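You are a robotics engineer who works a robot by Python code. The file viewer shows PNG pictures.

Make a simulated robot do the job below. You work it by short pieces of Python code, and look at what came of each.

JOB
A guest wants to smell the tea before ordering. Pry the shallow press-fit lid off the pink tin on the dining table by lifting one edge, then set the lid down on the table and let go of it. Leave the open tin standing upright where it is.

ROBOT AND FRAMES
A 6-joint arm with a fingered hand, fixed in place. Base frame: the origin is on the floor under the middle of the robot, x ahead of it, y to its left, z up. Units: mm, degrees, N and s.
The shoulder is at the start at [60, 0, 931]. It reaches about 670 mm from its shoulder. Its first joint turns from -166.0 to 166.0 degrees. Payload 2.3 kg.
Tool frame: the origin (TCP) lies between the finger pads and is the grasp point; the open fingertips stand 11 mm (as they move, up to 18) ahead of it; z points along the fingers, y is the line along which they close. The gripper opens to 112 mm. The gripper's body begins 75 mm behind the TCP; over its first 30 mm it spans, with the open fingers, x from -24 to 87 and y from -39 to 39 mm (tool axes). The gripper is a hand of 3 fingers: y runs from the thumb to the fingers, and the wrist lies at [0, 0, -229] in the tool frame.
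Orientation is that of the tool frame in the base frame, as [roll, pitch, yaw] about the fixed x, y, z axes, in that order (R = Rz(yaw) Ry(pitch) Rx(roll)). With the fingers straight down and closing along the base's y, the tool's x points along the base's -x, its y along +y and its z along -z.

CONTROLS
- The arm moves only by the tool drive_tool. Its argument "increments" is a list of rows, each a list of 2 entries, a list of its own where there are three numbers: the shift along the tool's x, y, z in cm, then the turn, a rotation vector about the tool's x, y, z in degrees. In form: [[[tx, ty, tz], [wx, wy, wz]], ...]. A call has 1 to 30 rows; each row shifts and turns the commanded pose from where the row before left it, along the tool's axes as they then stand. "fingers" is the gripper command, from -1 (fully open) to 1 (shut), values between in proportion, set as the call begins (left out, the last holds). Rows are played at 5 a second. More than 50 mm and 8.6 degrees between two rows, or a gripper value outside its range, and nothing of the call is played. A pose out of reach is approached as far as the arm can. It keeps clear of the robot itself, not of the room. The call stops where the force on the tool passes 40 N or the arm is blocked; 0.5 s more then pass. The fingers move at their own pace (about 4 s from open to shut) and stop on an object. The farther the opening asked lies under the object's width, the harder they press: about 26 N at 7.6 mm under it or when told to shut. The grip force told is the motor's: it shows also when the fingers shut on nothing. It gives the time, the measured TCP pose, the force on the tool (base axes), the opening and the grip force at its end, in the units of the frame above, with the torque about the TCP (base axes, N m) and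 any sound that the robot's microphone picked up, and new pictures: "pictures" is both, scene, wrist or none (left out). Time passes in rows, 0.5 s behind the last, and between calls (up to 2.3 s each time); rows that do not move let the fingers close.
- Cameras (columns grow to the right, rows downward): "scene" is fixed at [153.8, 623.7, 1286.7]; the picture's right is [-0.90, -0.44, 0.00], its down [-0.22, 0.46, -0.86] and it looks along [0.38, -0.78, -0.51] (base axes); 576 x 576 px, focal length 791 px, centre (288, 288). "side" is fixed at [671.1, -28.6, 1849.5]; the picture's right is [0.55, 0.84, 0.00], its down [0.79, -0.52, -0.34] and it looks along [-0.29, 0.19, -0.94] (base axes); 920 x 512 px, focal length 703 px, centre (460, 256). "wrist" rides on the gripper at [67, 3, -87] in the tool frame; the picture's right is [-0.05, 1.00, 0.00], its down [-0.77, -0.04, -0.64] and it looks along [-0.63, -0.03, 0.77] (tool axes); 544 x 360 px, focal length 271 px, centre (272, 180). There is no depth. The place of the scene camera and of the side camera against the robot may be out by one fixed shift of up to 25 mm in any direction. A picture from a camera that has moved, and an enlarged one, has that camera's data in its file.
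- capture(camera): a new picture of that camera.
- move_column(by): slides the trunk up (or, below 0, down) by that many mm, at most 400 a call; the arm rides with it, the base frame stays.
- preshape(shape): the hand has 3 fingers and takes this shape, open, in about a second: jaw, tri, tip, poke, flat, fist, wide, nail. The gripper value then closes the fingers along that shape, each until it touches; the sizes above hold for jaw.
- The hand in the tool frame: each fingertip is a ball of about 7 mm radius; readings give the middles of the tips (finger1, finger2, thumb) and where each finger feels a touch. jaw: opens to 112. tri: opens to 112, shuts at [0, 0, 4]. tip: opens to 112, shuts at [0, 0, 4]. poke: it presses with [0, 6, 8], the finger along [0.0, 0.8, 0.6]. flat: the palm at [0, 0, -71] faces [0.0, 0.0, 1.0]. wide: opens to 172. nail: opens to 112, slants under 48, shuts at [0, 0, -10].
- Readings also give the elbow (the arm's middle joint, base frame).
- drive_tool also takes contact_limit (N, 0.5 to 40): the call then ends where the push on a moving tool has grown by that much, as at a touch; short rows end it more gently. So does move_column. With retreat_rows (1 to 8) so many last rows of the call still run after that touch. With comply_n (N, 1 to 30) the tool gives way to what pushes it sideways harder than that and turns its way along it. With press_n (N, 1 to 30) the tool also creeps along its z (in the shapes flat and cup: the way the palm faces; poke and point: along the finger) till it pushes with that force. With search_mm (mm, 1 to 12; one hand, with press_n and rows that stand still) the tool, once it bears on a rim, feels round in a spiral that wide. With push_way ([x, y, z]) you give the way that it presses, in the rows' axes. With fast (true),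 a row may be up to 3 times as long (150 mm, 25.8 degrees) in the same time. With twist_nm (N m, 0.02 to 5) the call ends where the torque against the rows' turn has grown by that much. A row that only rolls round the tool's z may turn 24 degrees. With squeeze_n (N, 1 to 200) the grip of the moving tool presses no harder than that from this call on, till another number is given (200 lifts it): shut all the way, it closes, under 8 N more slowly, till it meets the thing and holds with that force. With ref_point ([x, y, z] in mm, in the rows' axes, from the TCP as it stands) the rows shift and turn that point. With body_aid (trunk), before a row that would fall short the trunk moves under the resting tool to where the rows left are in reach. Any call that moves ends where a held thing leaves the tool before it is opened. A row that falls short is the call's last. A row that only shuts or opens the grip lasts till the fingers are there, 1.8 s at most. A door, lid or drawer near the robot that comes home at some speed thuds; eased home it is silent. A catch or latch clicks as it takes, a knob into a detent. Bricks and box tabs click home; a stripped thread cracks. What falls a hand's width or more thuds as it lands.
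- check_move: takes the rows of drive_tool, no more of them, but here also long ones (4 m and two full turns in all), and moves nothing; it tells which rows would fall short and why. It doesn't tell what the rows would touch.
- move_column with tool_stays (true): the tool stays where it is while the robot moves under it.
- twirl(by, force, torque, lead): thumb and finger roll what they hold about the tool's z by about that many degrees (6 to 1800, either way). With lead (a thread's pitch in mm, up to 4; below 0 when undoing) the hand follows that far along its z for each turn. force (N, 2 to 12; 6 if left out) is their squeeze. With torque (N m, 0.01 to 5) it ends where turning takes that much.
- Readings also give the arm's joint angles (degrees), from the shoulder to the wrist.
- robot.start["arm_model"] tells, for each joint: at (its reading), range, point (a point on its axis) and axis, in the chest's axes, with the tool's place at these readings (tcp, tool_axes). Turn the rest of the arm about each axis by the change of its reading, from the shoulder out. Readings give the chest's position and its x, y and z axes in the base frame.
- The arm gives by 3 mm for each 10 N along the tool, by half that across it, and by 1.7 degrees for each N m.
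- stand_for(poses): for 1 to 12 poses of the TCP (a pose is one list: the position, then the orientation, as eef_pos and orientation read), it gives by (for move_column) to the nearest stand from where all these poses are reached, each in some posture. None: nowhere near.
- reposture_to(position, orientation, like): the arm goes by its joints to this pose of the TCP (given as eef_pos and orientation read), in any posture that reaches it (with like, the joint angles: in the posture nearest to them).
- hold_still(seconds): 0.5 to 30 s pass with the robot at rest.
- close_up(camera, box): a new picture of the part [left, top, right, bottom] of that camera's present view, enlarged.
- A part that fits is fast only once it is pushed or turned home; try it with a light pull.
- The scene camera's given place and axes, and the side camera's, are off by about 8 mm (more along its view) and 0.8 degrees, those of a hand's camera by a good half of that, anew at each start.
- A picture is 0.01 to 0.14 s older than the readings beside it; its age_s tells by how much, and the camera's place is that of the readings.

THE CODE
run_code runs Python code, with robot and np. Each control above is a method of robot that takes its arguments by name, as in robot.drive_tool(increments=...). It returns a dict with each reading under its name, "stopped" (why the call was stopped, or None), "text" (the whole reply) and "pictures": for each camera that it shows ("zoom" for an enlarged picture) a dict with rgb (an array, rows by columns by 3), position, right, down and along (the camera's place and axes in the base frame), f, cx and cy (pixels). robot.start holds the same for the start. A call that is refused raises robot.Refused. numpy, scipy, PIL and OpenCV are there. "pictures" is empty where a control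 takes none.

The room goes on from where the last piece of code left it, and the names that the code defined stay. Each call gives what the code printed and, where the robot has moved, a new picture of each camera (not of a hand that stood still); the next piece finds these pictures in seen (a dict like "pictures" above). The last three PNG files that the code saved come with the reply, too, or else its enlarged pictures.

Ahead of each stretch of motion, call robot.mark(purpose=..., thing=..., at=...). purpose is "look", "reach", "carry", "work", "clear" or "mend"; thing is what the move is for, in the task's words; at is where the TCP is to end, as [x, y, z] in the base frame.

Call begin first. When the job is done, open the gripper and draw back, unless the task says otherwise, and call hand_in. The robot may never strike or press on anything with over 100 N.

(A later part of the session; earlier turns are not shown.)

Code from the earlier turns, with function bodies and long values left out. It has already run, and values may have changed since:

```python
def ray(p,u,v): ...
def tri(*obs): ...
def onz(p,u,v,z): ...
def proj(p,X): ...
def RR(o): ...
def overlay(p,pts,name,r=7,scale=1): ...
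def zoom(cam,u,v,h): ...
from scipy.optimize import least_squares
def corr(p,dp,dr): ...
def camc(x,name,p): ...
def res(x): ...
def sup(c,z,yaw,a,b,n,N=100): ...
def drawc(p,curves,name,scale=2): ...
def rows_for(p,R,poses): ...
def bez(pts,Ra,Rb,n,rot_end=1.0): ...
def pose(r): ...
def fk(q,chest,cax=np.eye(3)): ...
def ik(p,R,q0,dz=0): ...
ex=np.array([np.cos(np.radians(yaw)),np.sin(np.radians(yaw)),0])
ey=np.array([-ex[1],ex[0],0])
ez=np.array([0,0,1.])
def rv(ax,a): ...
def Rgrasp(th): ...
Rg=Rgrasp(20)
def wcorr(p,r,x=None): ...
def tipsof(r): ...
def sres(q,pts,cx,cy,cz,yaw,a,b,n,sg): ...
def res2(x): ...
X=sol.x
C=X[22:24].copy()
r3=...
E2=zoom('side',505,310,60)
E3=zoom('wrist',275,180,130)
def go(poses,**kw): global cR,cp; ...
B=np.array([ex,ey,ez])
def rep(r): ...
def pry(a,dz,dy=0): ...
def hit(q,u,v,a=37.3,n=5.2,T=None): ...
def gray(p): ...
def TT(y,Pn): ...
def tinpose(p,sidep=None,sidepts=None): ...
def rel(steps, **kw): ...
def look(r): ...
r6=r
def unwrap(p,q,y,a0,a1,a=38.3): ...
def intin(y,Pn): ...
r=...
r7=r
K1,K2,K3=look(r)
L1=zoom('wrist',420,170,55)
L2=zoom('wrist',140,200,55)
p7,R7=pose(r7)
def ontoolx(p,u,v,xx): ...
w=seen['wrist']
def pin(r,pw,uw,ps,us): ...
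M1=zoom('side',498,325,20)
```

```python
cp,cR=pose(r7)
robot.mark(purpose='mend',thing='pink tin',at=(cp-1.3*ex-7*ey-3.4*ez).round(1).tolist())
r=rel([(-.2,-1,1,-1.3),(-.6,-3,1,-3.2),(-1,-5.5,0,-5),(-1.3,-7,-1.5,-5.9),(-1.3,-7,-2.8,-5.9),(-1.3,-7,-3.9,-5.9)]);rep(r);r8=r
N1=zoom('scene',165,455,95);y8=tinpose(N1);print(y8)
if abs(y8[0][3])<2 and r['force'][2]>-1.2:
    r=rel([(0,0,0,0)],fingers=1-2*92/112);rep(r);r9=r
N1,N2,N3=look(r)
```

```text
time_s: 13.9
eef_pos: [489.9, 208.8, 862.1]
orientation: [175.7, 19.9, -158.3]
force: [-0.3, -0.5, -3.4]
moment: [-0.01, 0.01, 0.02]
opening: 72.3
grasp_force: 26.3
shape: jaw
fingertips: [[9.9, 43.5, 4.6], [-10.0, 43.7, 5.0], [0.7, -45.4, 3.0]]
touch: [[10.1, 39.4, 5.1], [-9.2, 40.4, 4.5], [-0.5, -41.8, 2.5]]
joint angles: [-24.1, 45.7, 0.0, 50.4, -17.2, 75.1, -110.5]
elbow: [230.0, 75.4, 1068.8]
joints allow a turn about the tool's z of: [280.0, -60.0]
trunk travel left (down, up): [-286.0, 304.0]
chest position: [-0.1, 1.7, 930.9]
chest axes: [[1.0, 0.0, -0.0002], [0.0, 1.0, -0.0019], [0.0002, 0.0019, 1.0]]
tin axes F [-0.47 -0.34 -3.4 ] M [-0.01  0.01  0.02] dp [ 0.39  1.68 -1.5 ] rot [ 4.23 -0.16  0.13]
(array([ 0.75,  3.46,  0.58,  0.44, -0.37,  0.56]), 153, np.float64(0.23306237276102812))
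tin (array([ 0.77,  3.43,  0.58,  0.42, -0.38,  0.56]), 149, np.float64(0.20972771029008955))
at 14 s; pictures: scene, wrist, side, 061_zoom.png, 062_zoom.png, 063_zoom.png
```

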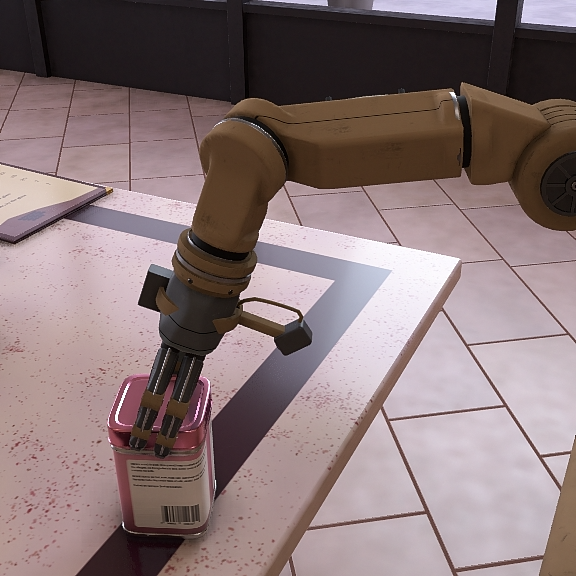

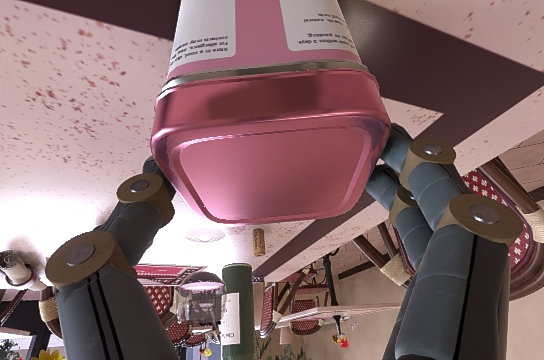

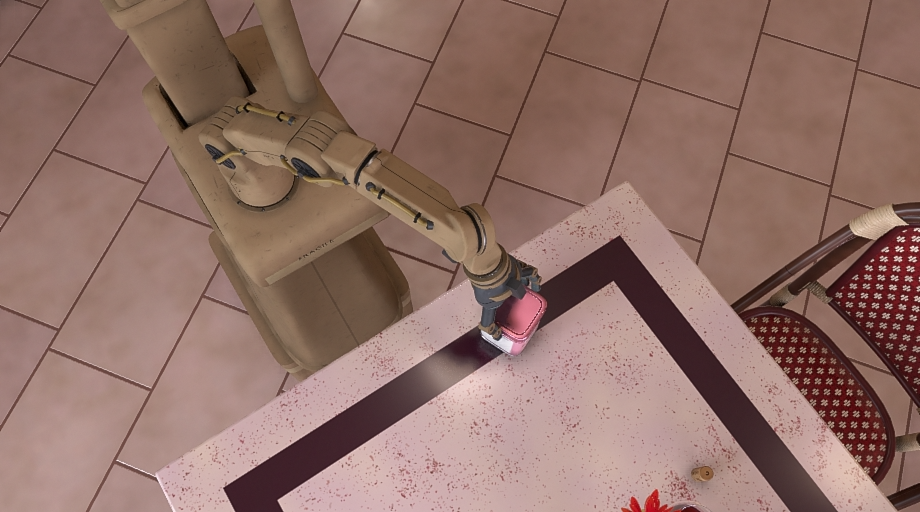

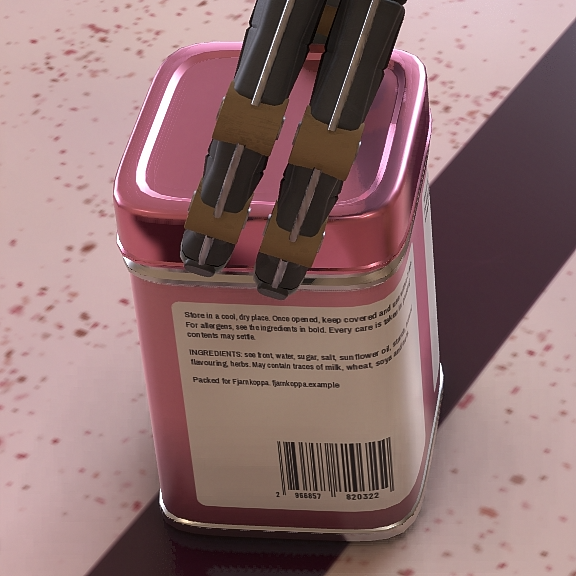

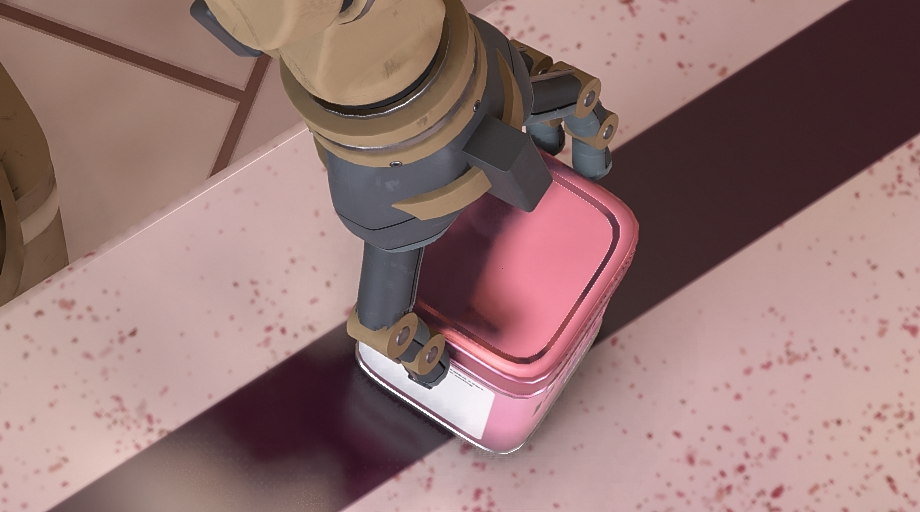

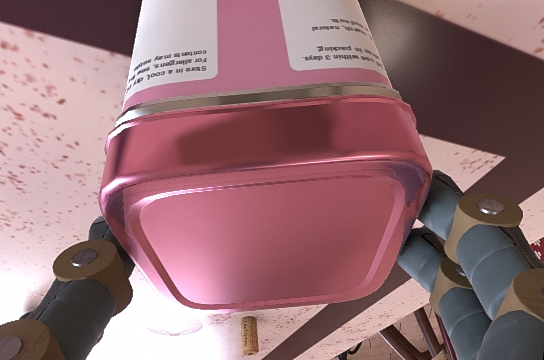

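```python
r=rel([(0,0,-1.3,-.2),(0,0,-2.6,-.3)]);rep(r)
if r['force'][2]>-1.2:
    r=rel([(0,0,0,0)],fingers=1-2*92/112);rep(r);r9=r
N1,N2,N3=look(r)
```

```text
time_s: 14.6
eef_pos: [489.1, 208.3, 859.8]
orientation: [176.3, 20.1, -158.1]
force: [2.0, 0.0, 2.4]
moment: [0.04, 0.01, 0.01]
opening: 72.3
grasp_force: 26.1
shape: jaw
fingertips: [[9.9, 43.5, 4.6], [-10.0, 43.7, 5.0], [0.7, -45.4, 3.0]]
touch: [[10.2, 39.6, 5.3], [-10.1, 40.4, 4.3], [0.0, -41.5, 2.9]]
joint angles: [-24.4, 45.5, 0.0, 51.2, -17.6, 74.4, -109.8]
elbow: [226.6, 73.5, 1070.8]
joints allow a turn about the tool's z of: [280.0, -60.0]
trunk travel left (down, up): [-286.0, 304.0]
chest position: [-0.5, 1.4, 931.0]
chest axes: [[1.0, 0.0, 0.0002], [0.0, 1.0, -0.0015], [-0.0002, 0.0015, 1.0]]
tin axes F [ 1.84 -0.79  2.4 ] M [ 0.04 -0.01  0.01] dp [-0.54  1.54 -3.8 ] rot [ 3.66 -0.34  0.13]
time_s: 16.4
eef_pos: [488.9, 208.0, 859.8]
orientation: [176.5, 20.0, -158.1]
force: [-0.4, 0.1, 0.8]
mean force: [0.27, -0.04, -0.28]
moment: [0.01, -0.05, -0.01]
opening: 92.3
grasp_force: 0.0
shape: jaw
fingertips: [[10.4, 51.5, 5.7], [-10.3, 52.8, 4.8], [0.4, -54.2, 2.8]]
joint angles: [-24.4, 45.4, 0.0, 51.2, -17.6, 74.5, -109.9]
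elbow: [226.6, 73.5, 1070.8]
joints allow a turn about the tool's z of: [280.0, -60.0]
trunk travel left (down, up): [-286.0, 304.0]
chest position: [-0.5, 1.6, 930.9]
chest axes: [[1.0, 0.0, 0.0002], [0.0, 1.0, -0.0017], [-0.0002, 0.0017, 1.0]]
tin axes F [-0.33  0.25  0.8 ] M [-0.01 -0.05 -0.01] dp [-0.84  1.34 -3.8 ] rot [ 3.48 -0.24  0.06]
tin (array([-1.  ,  2.96,  0.01, -0.04, -0.02,  0.57]), 125, np.float64(0.21264718792714205))
at 16 s; pictures: scene, wrist, side, 067_zoom.png, 068_zoom.png, 069_zoom.png
```

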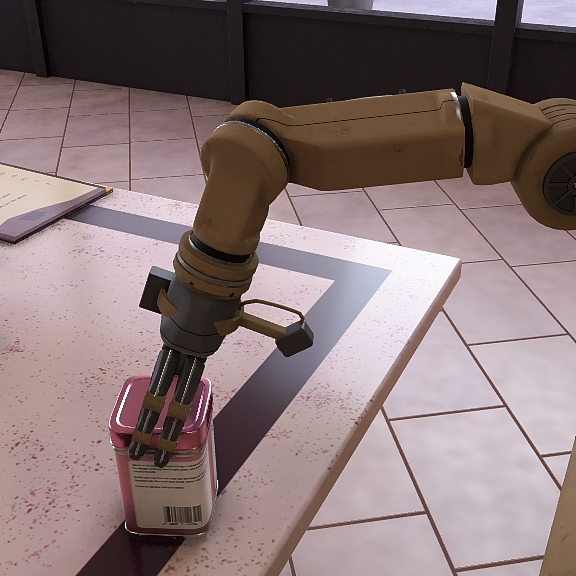

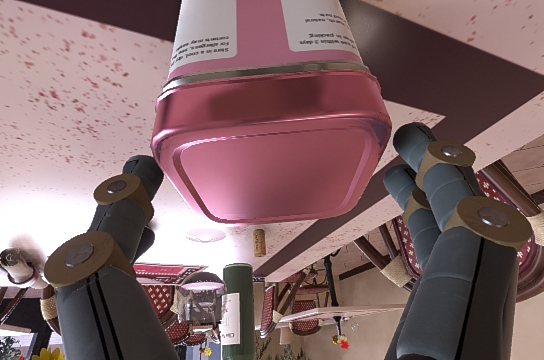

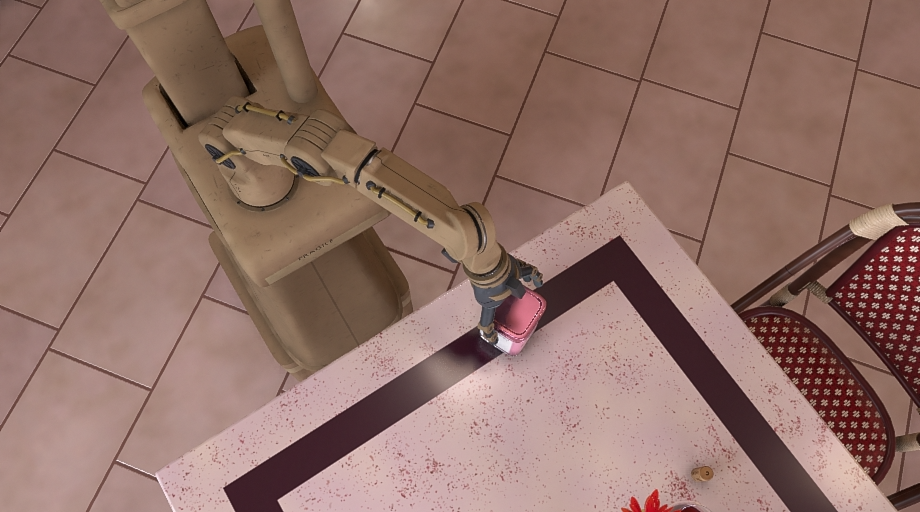

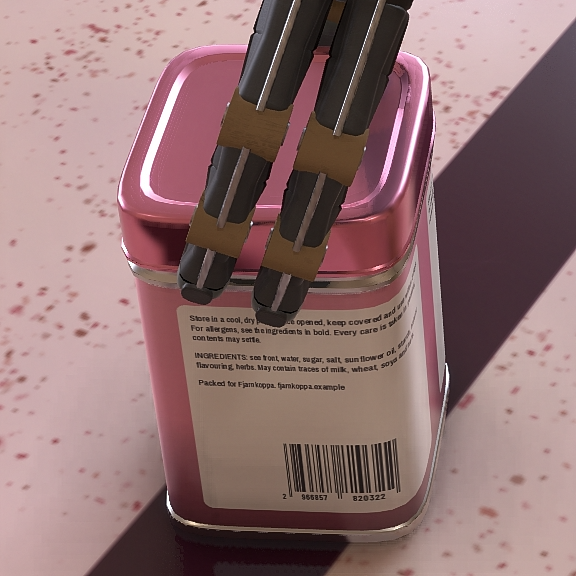

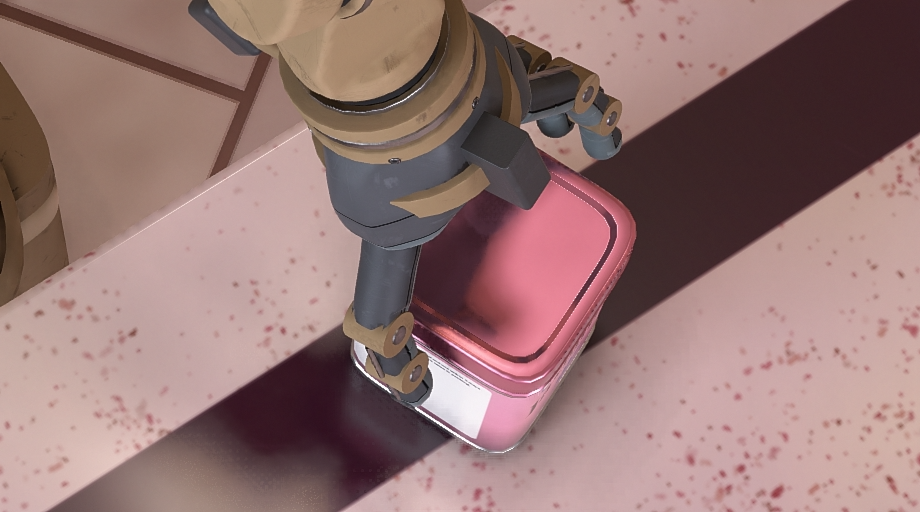

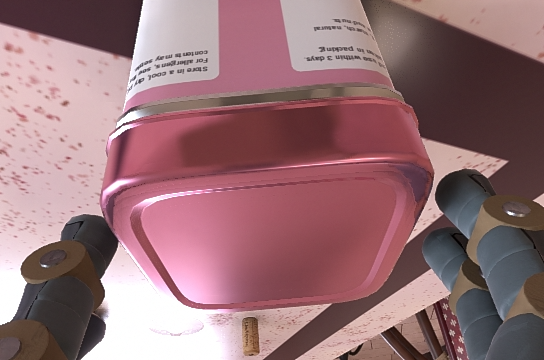

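```python
y9=tinpose(N1)[0];C1=np.r_[C,0]+y9[0]*ex+y9[1]*ey
Rm=rv(ex,-4)@Rg
pm=C1+844.4*ez-1.0*ey-0.3*ex
cp,cR=pose(r9)
robot.mark(purpose='reach',thing='edge of the lid of the pink tin',at=pm.round(1).tolist())
r=go(bez([cp,pm],cR,Rm,4));rep(r);print(pm,intin(y9,tipsof(r)))
if np.linalg.norm(r['force'])<2:
    r=rel([(0,0,0,0)],fingers=1-2*65/112);rep(r);r10=r
O1,O2,O3=look(r)
def contacts(r,p):
    yy=tinpose(p)[0];p_,R_=pose(r);print('tips',intin(yy,tipsof(r)).round(1).tolist())
    print('touch',[None if (t is None or len(t)<3) else intin(yy,p_+R_@np.array(t)).round(1).tolist() for t in r.get('touch',[])])
contacts(r,O1)
```

```text
time_s: 17.6
eef_pos: [491.0, 208.7, 843.9]
orientation: [-175.9, 19.8, -155.1]
force: [-0.4, -0.3, -0.1]
moment: [-0.01, 0.01, -0.01]
opening: 92.3
grasp_force: 0.0
shape: jaw
fingertips: [[10.4, 51.5, 5.7], [-10.3, 52.8, 4.8], [0.4, -54.2, 2.8]]
joint angles: [-28.2, 47.0, 0.0, 52.8, -25.6, 71.4, -103.8]
elbow: [227.1, 87.8, 1062.5]
joints allow a turn about the tool's z of: [270.0, -70.0]
trunk travel left (down, up): [-286.0, 304.0]
chest position: [-0.4, 1.7, 930.9]
chest axes: [[1.0, 0.0, 0.0001], [0.0, 1.0, -0.0018], [-0.0001, 0.0018, 1.0]]
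tin axes F [-0.49 -0.12 -0.1 ] M [-0.01  0.01 -0.01] dp [  1.37   1.16 -19.7 ] rot [-3.67 -0.05  0.48]
[490.78 208.3  844.4 ] [[ -7.54  50.04 831.59]
 [ 11.64  51.77 839.36]
 [  0.41 -55.06 844.73]]
time_s: 18.9
eef_pos: [491.0, 208.7, 843.9]
orientation: [-176.0, 19.8, -155.2]
force: [0.6, 0.0, 0.5]
mean force: [0.17, -0.28, -0.09]
moment: [0.01, 0.02, 0.01]
opening: 71.0
grasp_force: 24.1
shape: jaw
fingertips: [[9.8, 41.6, 4.0], [-9.5, 42.4, 3.8], [-0.7, -44.4, 3.5]]
touch: [[10.2, 37.5, 5.0], [-9.5, 41.1, 0.0], [1.4, -39.9, -2.7]]
joint angles: [-28.1, 47.0, 0.0, 52.8, -25.4, 71.4, -103.9]
elbow: [226.6, 87.6, 1066.1]
joints allow a turn about the tool's z of: [270.0, -70.0]
trunk travel left (down, up): [-286.0, 304.0]
chest position: [-0.4, 1.6, 930.9]
chest axes: [[1.0, 0.0, 0.0001], [0.0, 1.0, -0.0018], [-0.0001, 0.0018, 1.0]]
tin axes F [ 0.55 -0.24  0.5 ] M [0.02 0.01 0.01] dp [  1.37   1.16 -19.7 ] rot [-3.57 -0.05  0.41]
tin (array([-1.32,  3.66,  0.48, -0.71,  0.02,  0.26]), 95, np.float64(0.31560533761587434))
tips [[-7.5, 38.6, 834.1], [10.6, 39.8, 840.8], [2.2, -47.1, 842.7]]
touch [[-7.5, 34.5, 833.2], [9.3, 38.6, 844.4], [-1.9, -42.3, 847.6]]
at 19 s; pictures: scene, wrist, side, 073_zoom.png, 074_zoom.png, 075_zoom.png
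```

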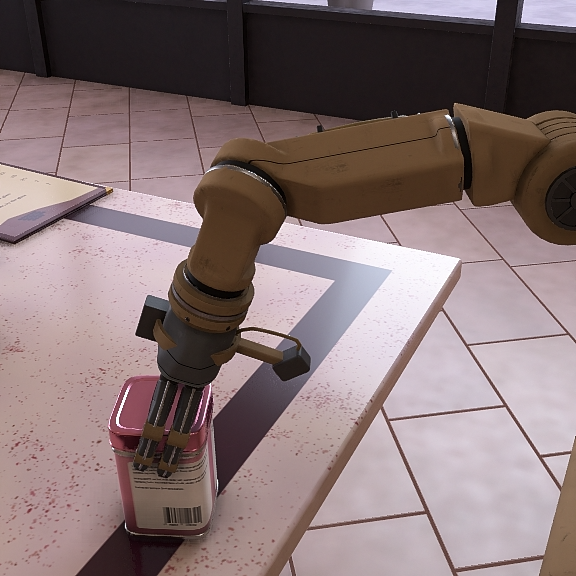

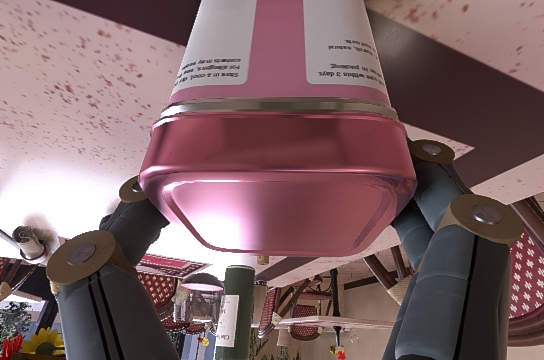

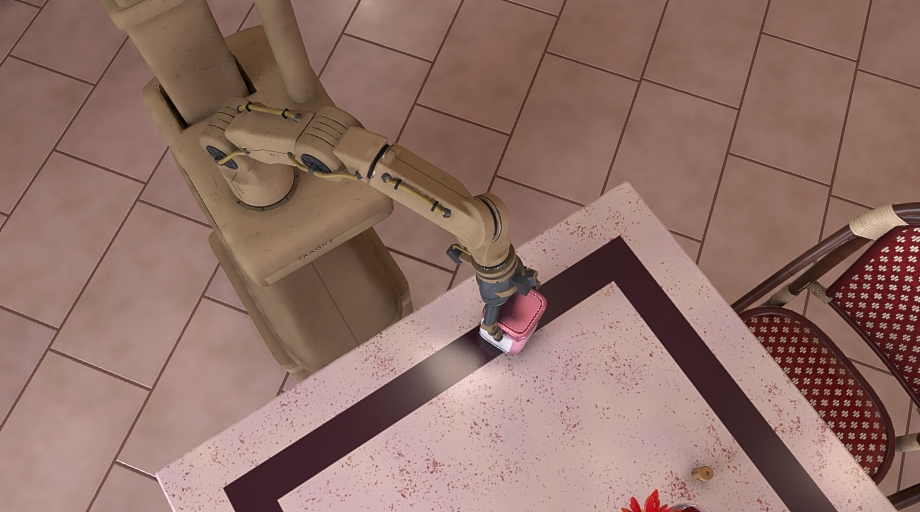

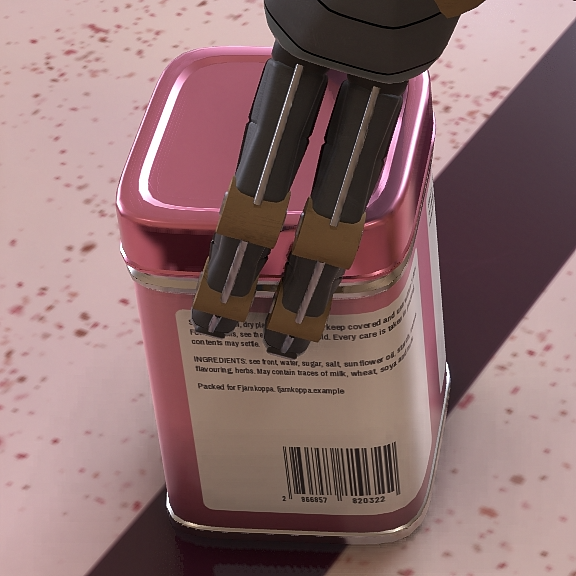

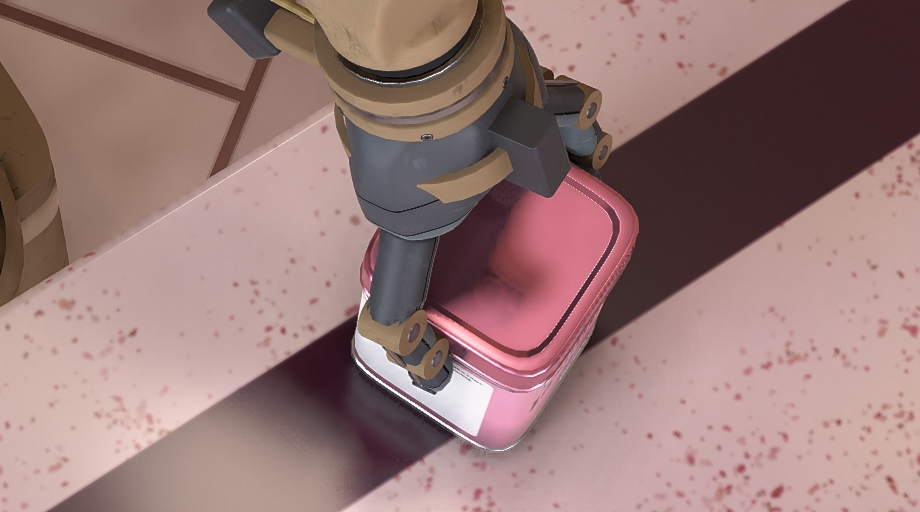

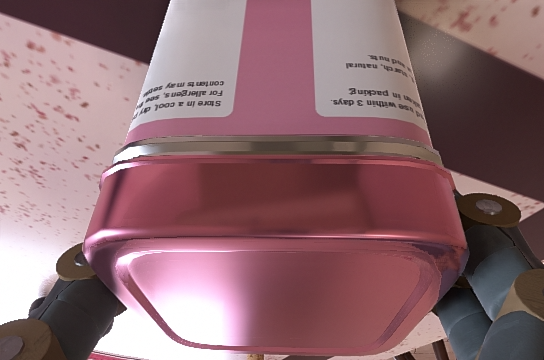

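```python
robot.mark(purpose='work',thing='edge of the lid of the pink tin',at=(pm-1.5*ez-1*ey).round(1).tolist())
r=rel([(0,0,-1.5,-.3),(0,-.3,-2.7,-1.1),(.3,-.7,-3.5,-2),(.6,-1.1,-4.1,-3),(.8,-1.5,-4.6,-4),(.8,-1.5,-4.6,-4),(.8,-1.5,-4.6,-4)],fingers=1-2*61.5/112);rep(r);r11=r
Q1,Q2,Q3=look(r);contacts(r,Q1)
```

```text
time_s: 20.5
eef_pos: [490.1, 210.1, 844.4]
orientation: [-172.9, 20.0, -154.2]
force: [-1.4, 1.4, 9.2]
mean force: [-1.75, 3.46, 9.13]
moment: [0.67, 0.35, 0.03]
opening: 69.6
grasp_force: 25.8
shape: jaw
fingertips: [[10.3, 43.5, 4.3], [-9.5, 42.4, 3.8], [-1.0, -41.9, 2.8]]
touch: [[10.2, 39.4, 3.7], [-10.1, 39.0, 3.6], [-0.6, -39.3, -2.9]]
joint angles: [-29.8, 47.8, 0.0, 51.7, -29.6, 72.2, -101.5]
elbow: [224.0, 96.4, 1062.0]
joints allow a turn about the tool's z of: [270.0, -70.0]
trunk travel left (down, up): [-286.0, 304.0]
chest position: [-0.4, 2.6, 931.0]
chest axes: [[1.0, 0.0001, 0.0016], [-0.0001, 1.0, -0.0018], [-0.0016, 0.0018, 1.0]]
tin axes F [-0.74  1.84  9.2 ] M [0.75 0.06 0.03] dp [  1.09   2.8  -19.2 ] rot [-6.48 -0.34  0.35]
tin (array([-1.54,  3.  ,  1.83, -2.78,  0.06, -0.17]), 68, np.float64(0.28505586072514777))
tips [[-8.2, 39.3, 832.0], [10.2, 38.8, 839.3], [2.4, -45.5, 843.1]]
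touch [[-8.3, 35.2, 832.9], [10.7, 35.4, 840.0], [0.0, -42.6, 848.1]]
at 21 s; pictures: scene, wrist, side, 078_zoom.png, 079_zoom.png, 080_zoom.png
```

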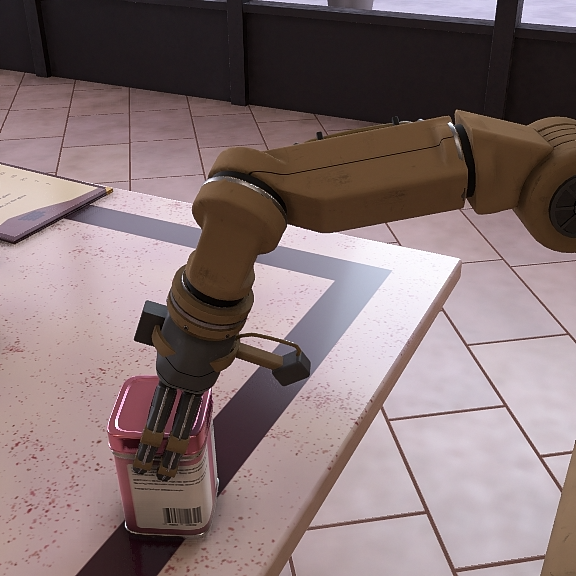

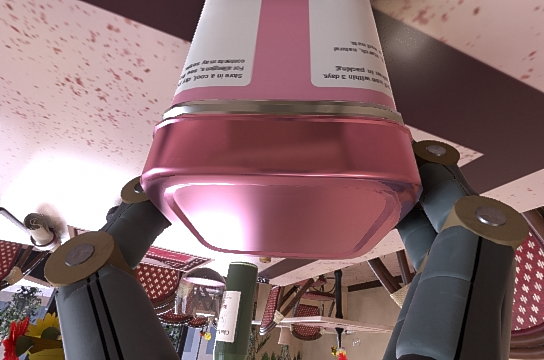

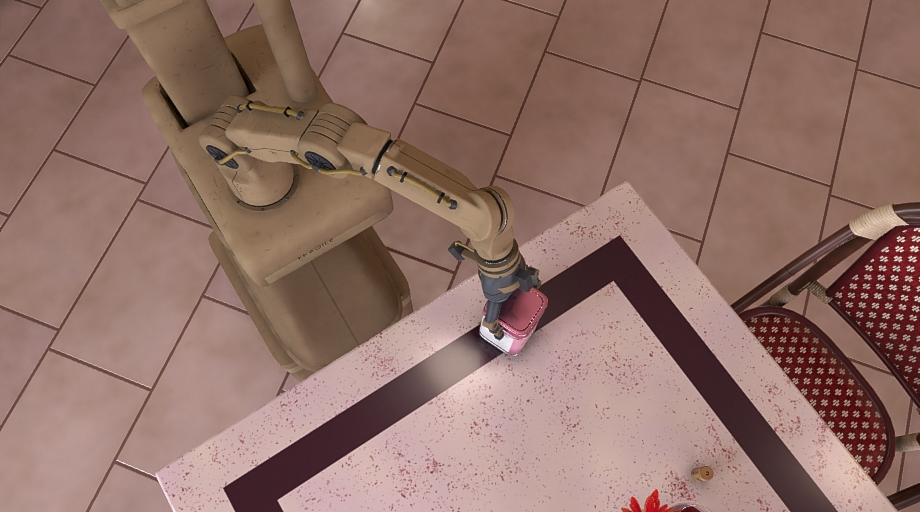

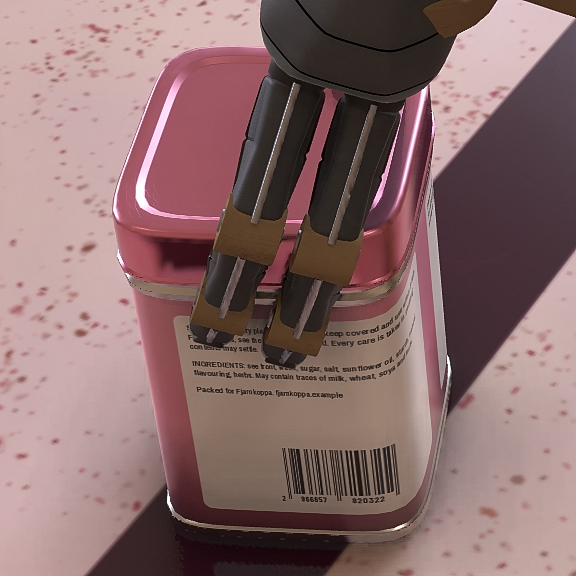

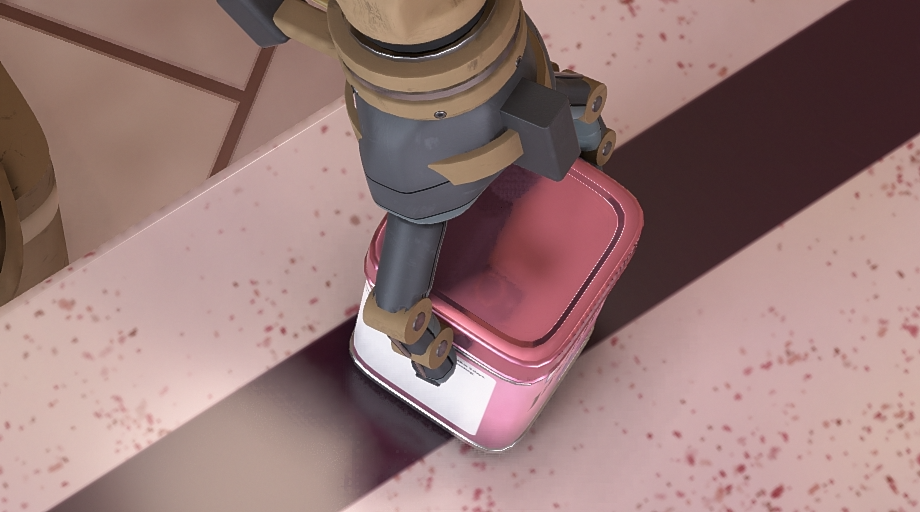

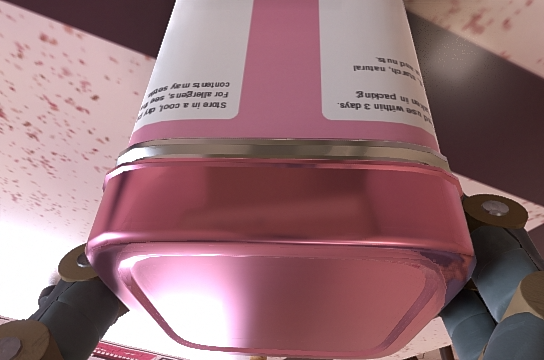

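```python
def lift_est(r):
    p_,R_=pose(r);t=np.array(r['touch'])@R_.T@B.T;F=-(B@r.get('mean force',r['force']));M=-(B@r['moment'])[0]*1000
    f=t[:2].mean(0);th=t[2];Ht=26+F[1]/2;Hf=F[1]-Ht
    # M = th_y*L - th_z*Ht + f_y*(Fz-L) - f_z*Hf
    L=(M+th[2]*Ht-f[1]*F[2]+f[2]*Hf)/(th[1]-f[1]);print('L',round(L,1),'T',round(L-F[2],1),'meanF',-F)
lift_est(r11)
robot.mark(purpose='work',thing='edge of the lid of the pink tin',at=(np.array(r11['eef_pos'])-1.5*ez-4*ey).round(1).tolist())
r=rel([(0,-1.2,-.5,0),(0,-2.4,-.9,0),(0,-3.6,-1.3,0),(0,-4.8,-1.6,0),(0,-4.8,-1.6,0),(0,-4.8,-1.6,0)]);rep(r);r12=r
S1,S2,S3=look(r);contacts(r,S1);lift_est(r)
```

```text
L -0.0 T 9.1 meanF [-0.25  3.87  9.13]
time_s: 22.0
eef_pos: [492.9, 205.7, 843.0]
orientation: [-173.0, 19.9, -154.5]
force: [-2.2, 3.8, 9.5]
mean force: [-1.28, 3.61, 9.86]
moment: [0.69, 0.29, 0.07]
opening: 69.2
grasp_force: 26.8
shape: jaw
fingertips: [[10.3, 43.5, 4.3], [-9.5, 42.4, 3.8], [-0.1, -42.4, 3.1]]
touch: [[9.9, 38.6, 3.5], [-9.9, 38.8, 1.9], [0.6, -37.5, -3.9]]
joint angles: [-29.0, 47.6, 0.0, 52.5, -29.0, 71.4, -101.9]
elbow: [226.0, 91.2, 1060.1]
joints allow a turn about the tool's z of: [270.0, -70.0]
trunk travel left (down, up): [-286.0, 304.0]
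chest position: [-0.3, 2.6, 930.9]
chest axes: [[1.0, 0.0, 0.0015], [0.0, 1.0, -0.0019], [-0.0015, 0.0019, 1.0]]
heard: pop
tin axes F [-0.53  4.36  9.5 ] M [ 0.75 -0.01  0.07] dp [  1.93  -2.35 -20.6 ] rot [-6.39 -0.22  0.09]
tin (array([-1.51, -0.68,  0.93, -1.43,  0.04, -0.37]), 77, np.float64(0.24557737452855125))
tips [[-7.3, 39.8, 830.6], [11.1, 39.4, 837.9], [2.4, -45.3, 843.0]]
touch [[-7.2, 35.0, 831.9], [10.8, 36.0, 840.2], [-0.6, -39.9, 848.8]]
L -0.1 T 9.8 meanF [0.25 3.82 9.86]
at 22 s; pictures: scene, wrist, side, 083_zoom.png, 084_zoom.png, 085_zoom.png
```

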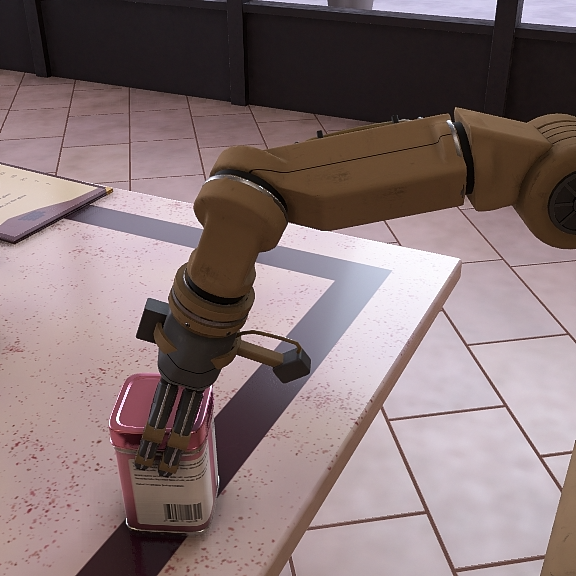

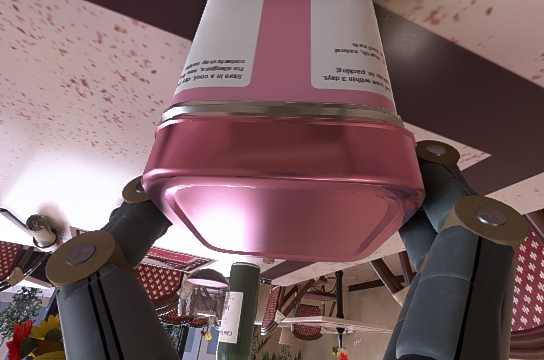

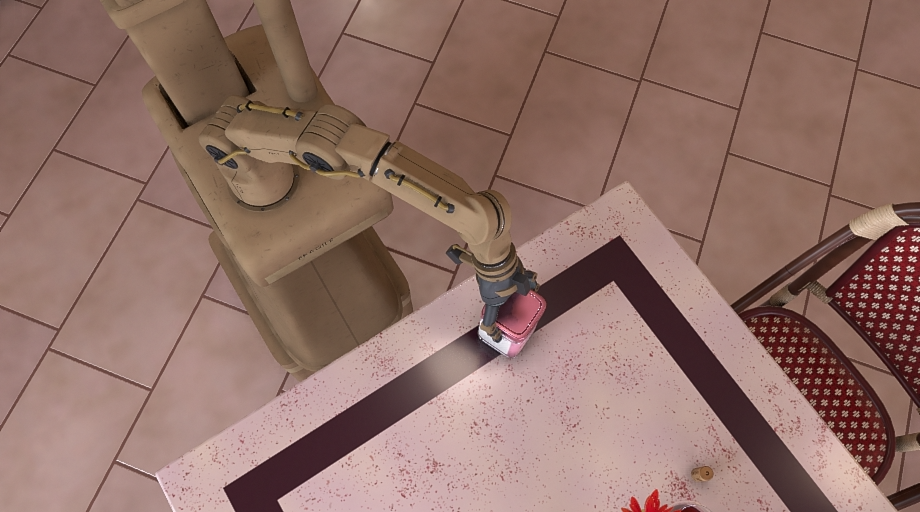

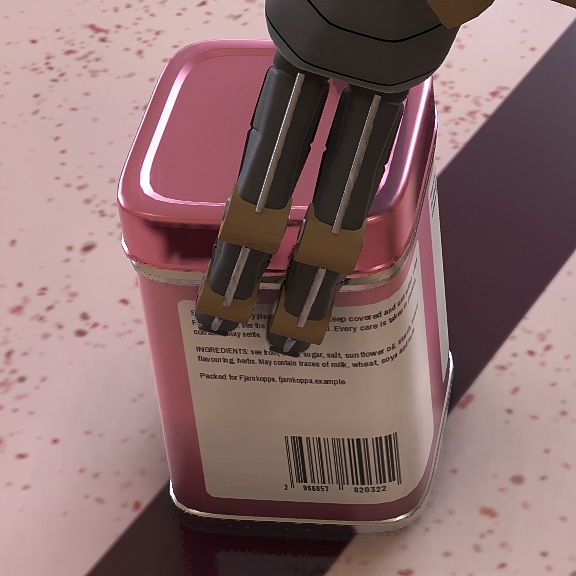

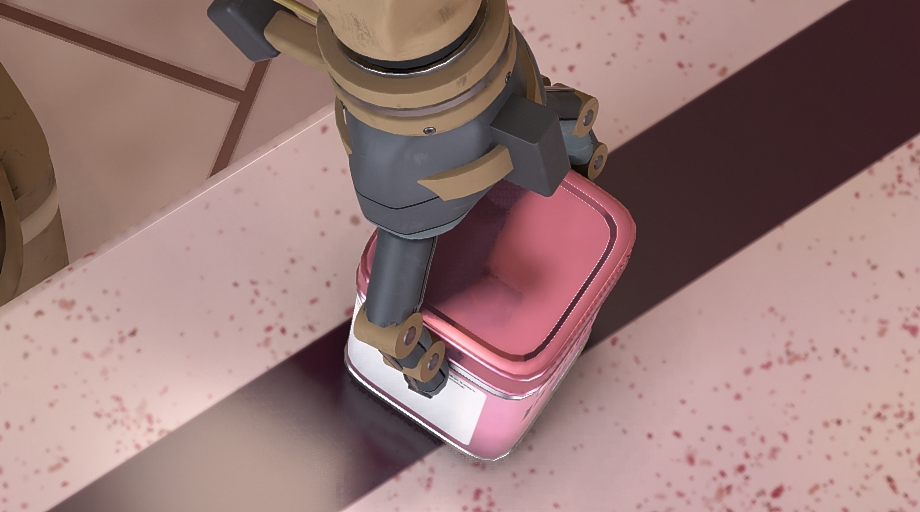

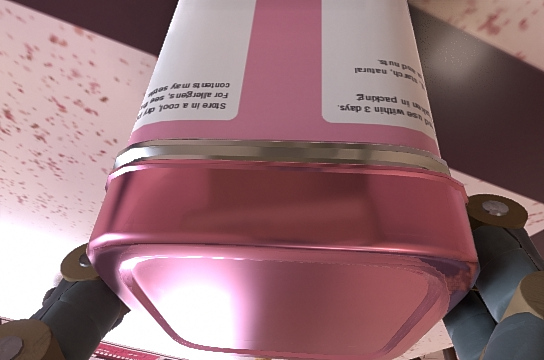

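```python
C2=np.r_[C,0]-1.5*ex-1.0*ey
pl=C2+865.8*ez-1.0*ex-0.3*ey
robot.mark(purpose='reach',thing='lid of the pink tin',at=pl.round(1).tolist())
a1=cp+3*ez+.3*ey;a2=cp+5.5*ez+.8*ey;a3=cp+8*ez+1.5*ey
ps=[(a1,cR),(a2,cR),(a3,rv(ex,1)@cR)]+bez([a3,pl],rv(ex,1)@cR,Rg,4)
r=go(ps,fingers=1-2*89/112);rep(r);r13=r
T1,T2,T3=look(r);print(pl);contacts(r,T1)
```

```text
time_s: 23.6
eef_pos: [491.6, 205.7, 866.3]
orientation: [-180.0, 20.0, -156.8]
force: [0.2, -0.4, -0.5]
moment: [0.03, 0.02, 0.02]
opening: 90.7
grasp_force: 0.0
shape: jaw
fingertips: [[9.7, 50.6, 5.0], [-9.1, 51.3, 4.8], [0.2, -53.8, 3.8]]
joint angles: [-25.6, 46.1, 0.0, 48.4, -22.6, 77.3, -109.1]
elbow: [225.3, 78.8, 1068.9]
joints allow a turn about the tool's z of: [280.0, -60.0]
trunk travel left (down, up): [-286.0, 304.0]
chest position: [-1.3, 2.5, 931.0]
chest axes: [[1.0, 0.0001, 0.0002], [-0.0001, 1.0, -0.0017], [-0.0002, 0.0017, 1.0]]
tin axes F [ 0.03 -0.45 -0.5 ] M [0.04 0.01 0.02] dp [ 0.74 -1.84  2.7 ] rot [ 0.19 -0.2   0.17]
tin (array([-1.15, -1.59,  0.02,  0.02,  0.01, -0.16]), 147, np.float64(0.2645910596033485))
[490.96 204.84 865.8 ]
tips [[-8.0, 51.4, 858.2], [9.6, 52.2, 864.9], [0.8, -52.9, 862.7]]
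touch []
at 24 s; pictures: scene, wrist, side, 088_zoom.png, 089_zoom.png, 090_zoom.png
```

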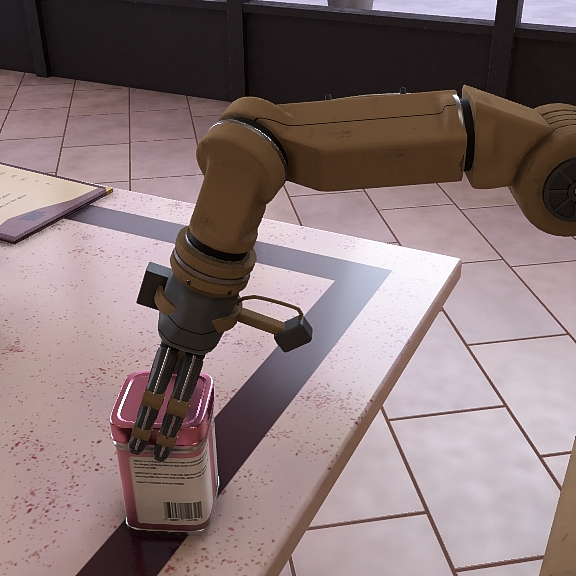

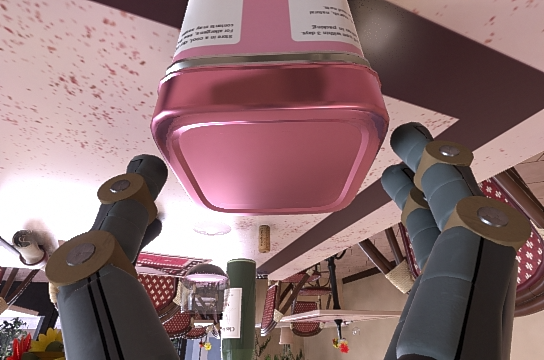

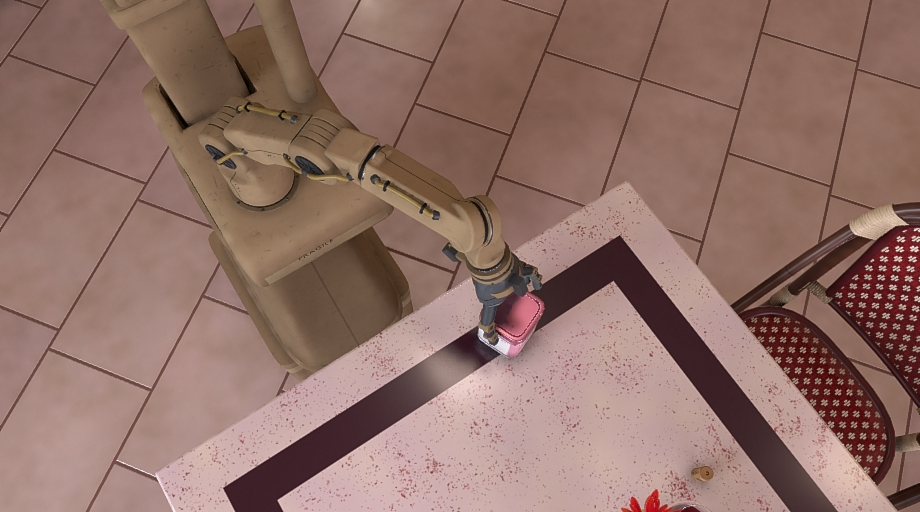

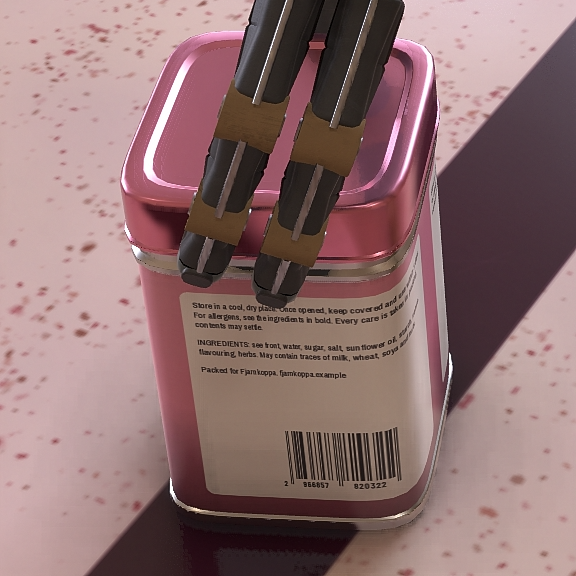

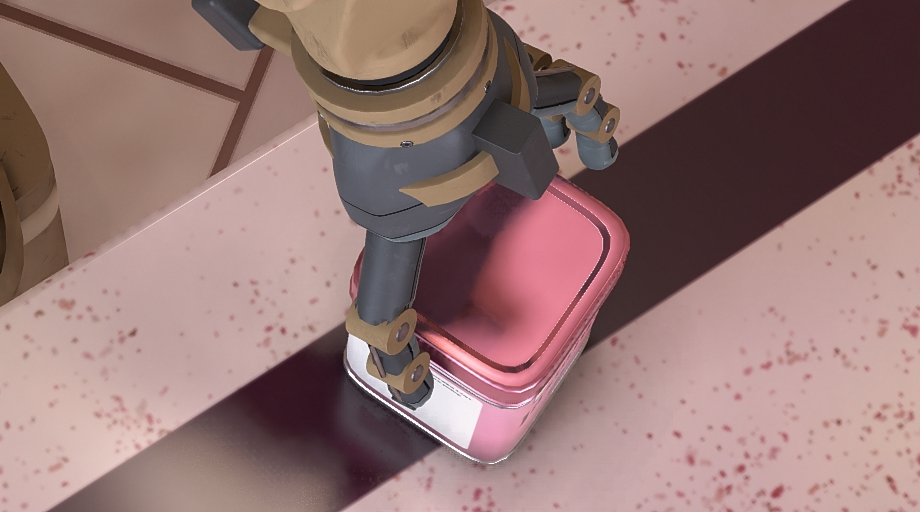

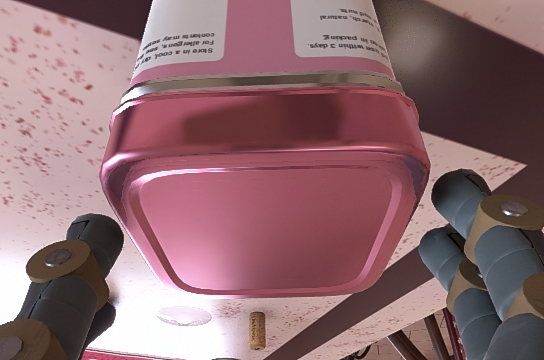

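```python
r=rel([(0,0,-1.5,0)],fingers=1,squeeze_n=12);rep(r);r14=r
if r['grasp_force']>6 and 70<r['opening']<80:
    robot.mark(purpose='work',thing='lid of the pink tin',at=(pl+10*ez).round(1).tolist())
    r=rel([(0,0,2,-1),(0,.2,4.5,-2),(0,.3,7.5,-2.8),(0,.4,11,-3)]);rep(r);r15=r
U1,U2,U3=look(r)
```

```text
time_s: 24.4
eef_pos: [490.5, 205.3, 864.2]
orientation: [-180.0, 20.0, -156.8]
force: [0.2, 0.0, 0.2]
moment: [0.01, -0.02, -0.02]
opening: 81.7
grasp_force: 0.1
shape: jaw
fingertips: [[9.8, 44.8, 5.1], [-9.9, 45.4, 5.4], [-0.2, -50.7, 3.7]]
joint angles: [-25.7, 46.0, 0.0, 49.0, -22.5, 76.7, -108.8]
elbow: [228.4, 82.2, 1067.4]
joints allow a turn about the tool's z of: [280.0, -60.0]
trunk travel left (down, up): [-286.0, 304.0]
chest position: [-1.2, 2.4, 931.0]
chest axes: [[1.0, 0.0, 0.0002], [0.0, 1.0, -0.0017], [-0.0002, 0.0017, 1.0]]
tin axes F [ 0.18 -0.08  0.2 ] M [ 0.   -0.02 -0.02] dp [-0.43 -1.77  0.6 ] rot [ 0.19 -0.2   0.17]
tin (array([-1.14, -1.62, -0.02,  0.02,  0.  , -0.17]), 152, np.float64(0.20802402218296082))
at 24 s; pictures: scene, wrist, side, 093_zoom.png, 094_zoom.png, 095_zoom.png
```

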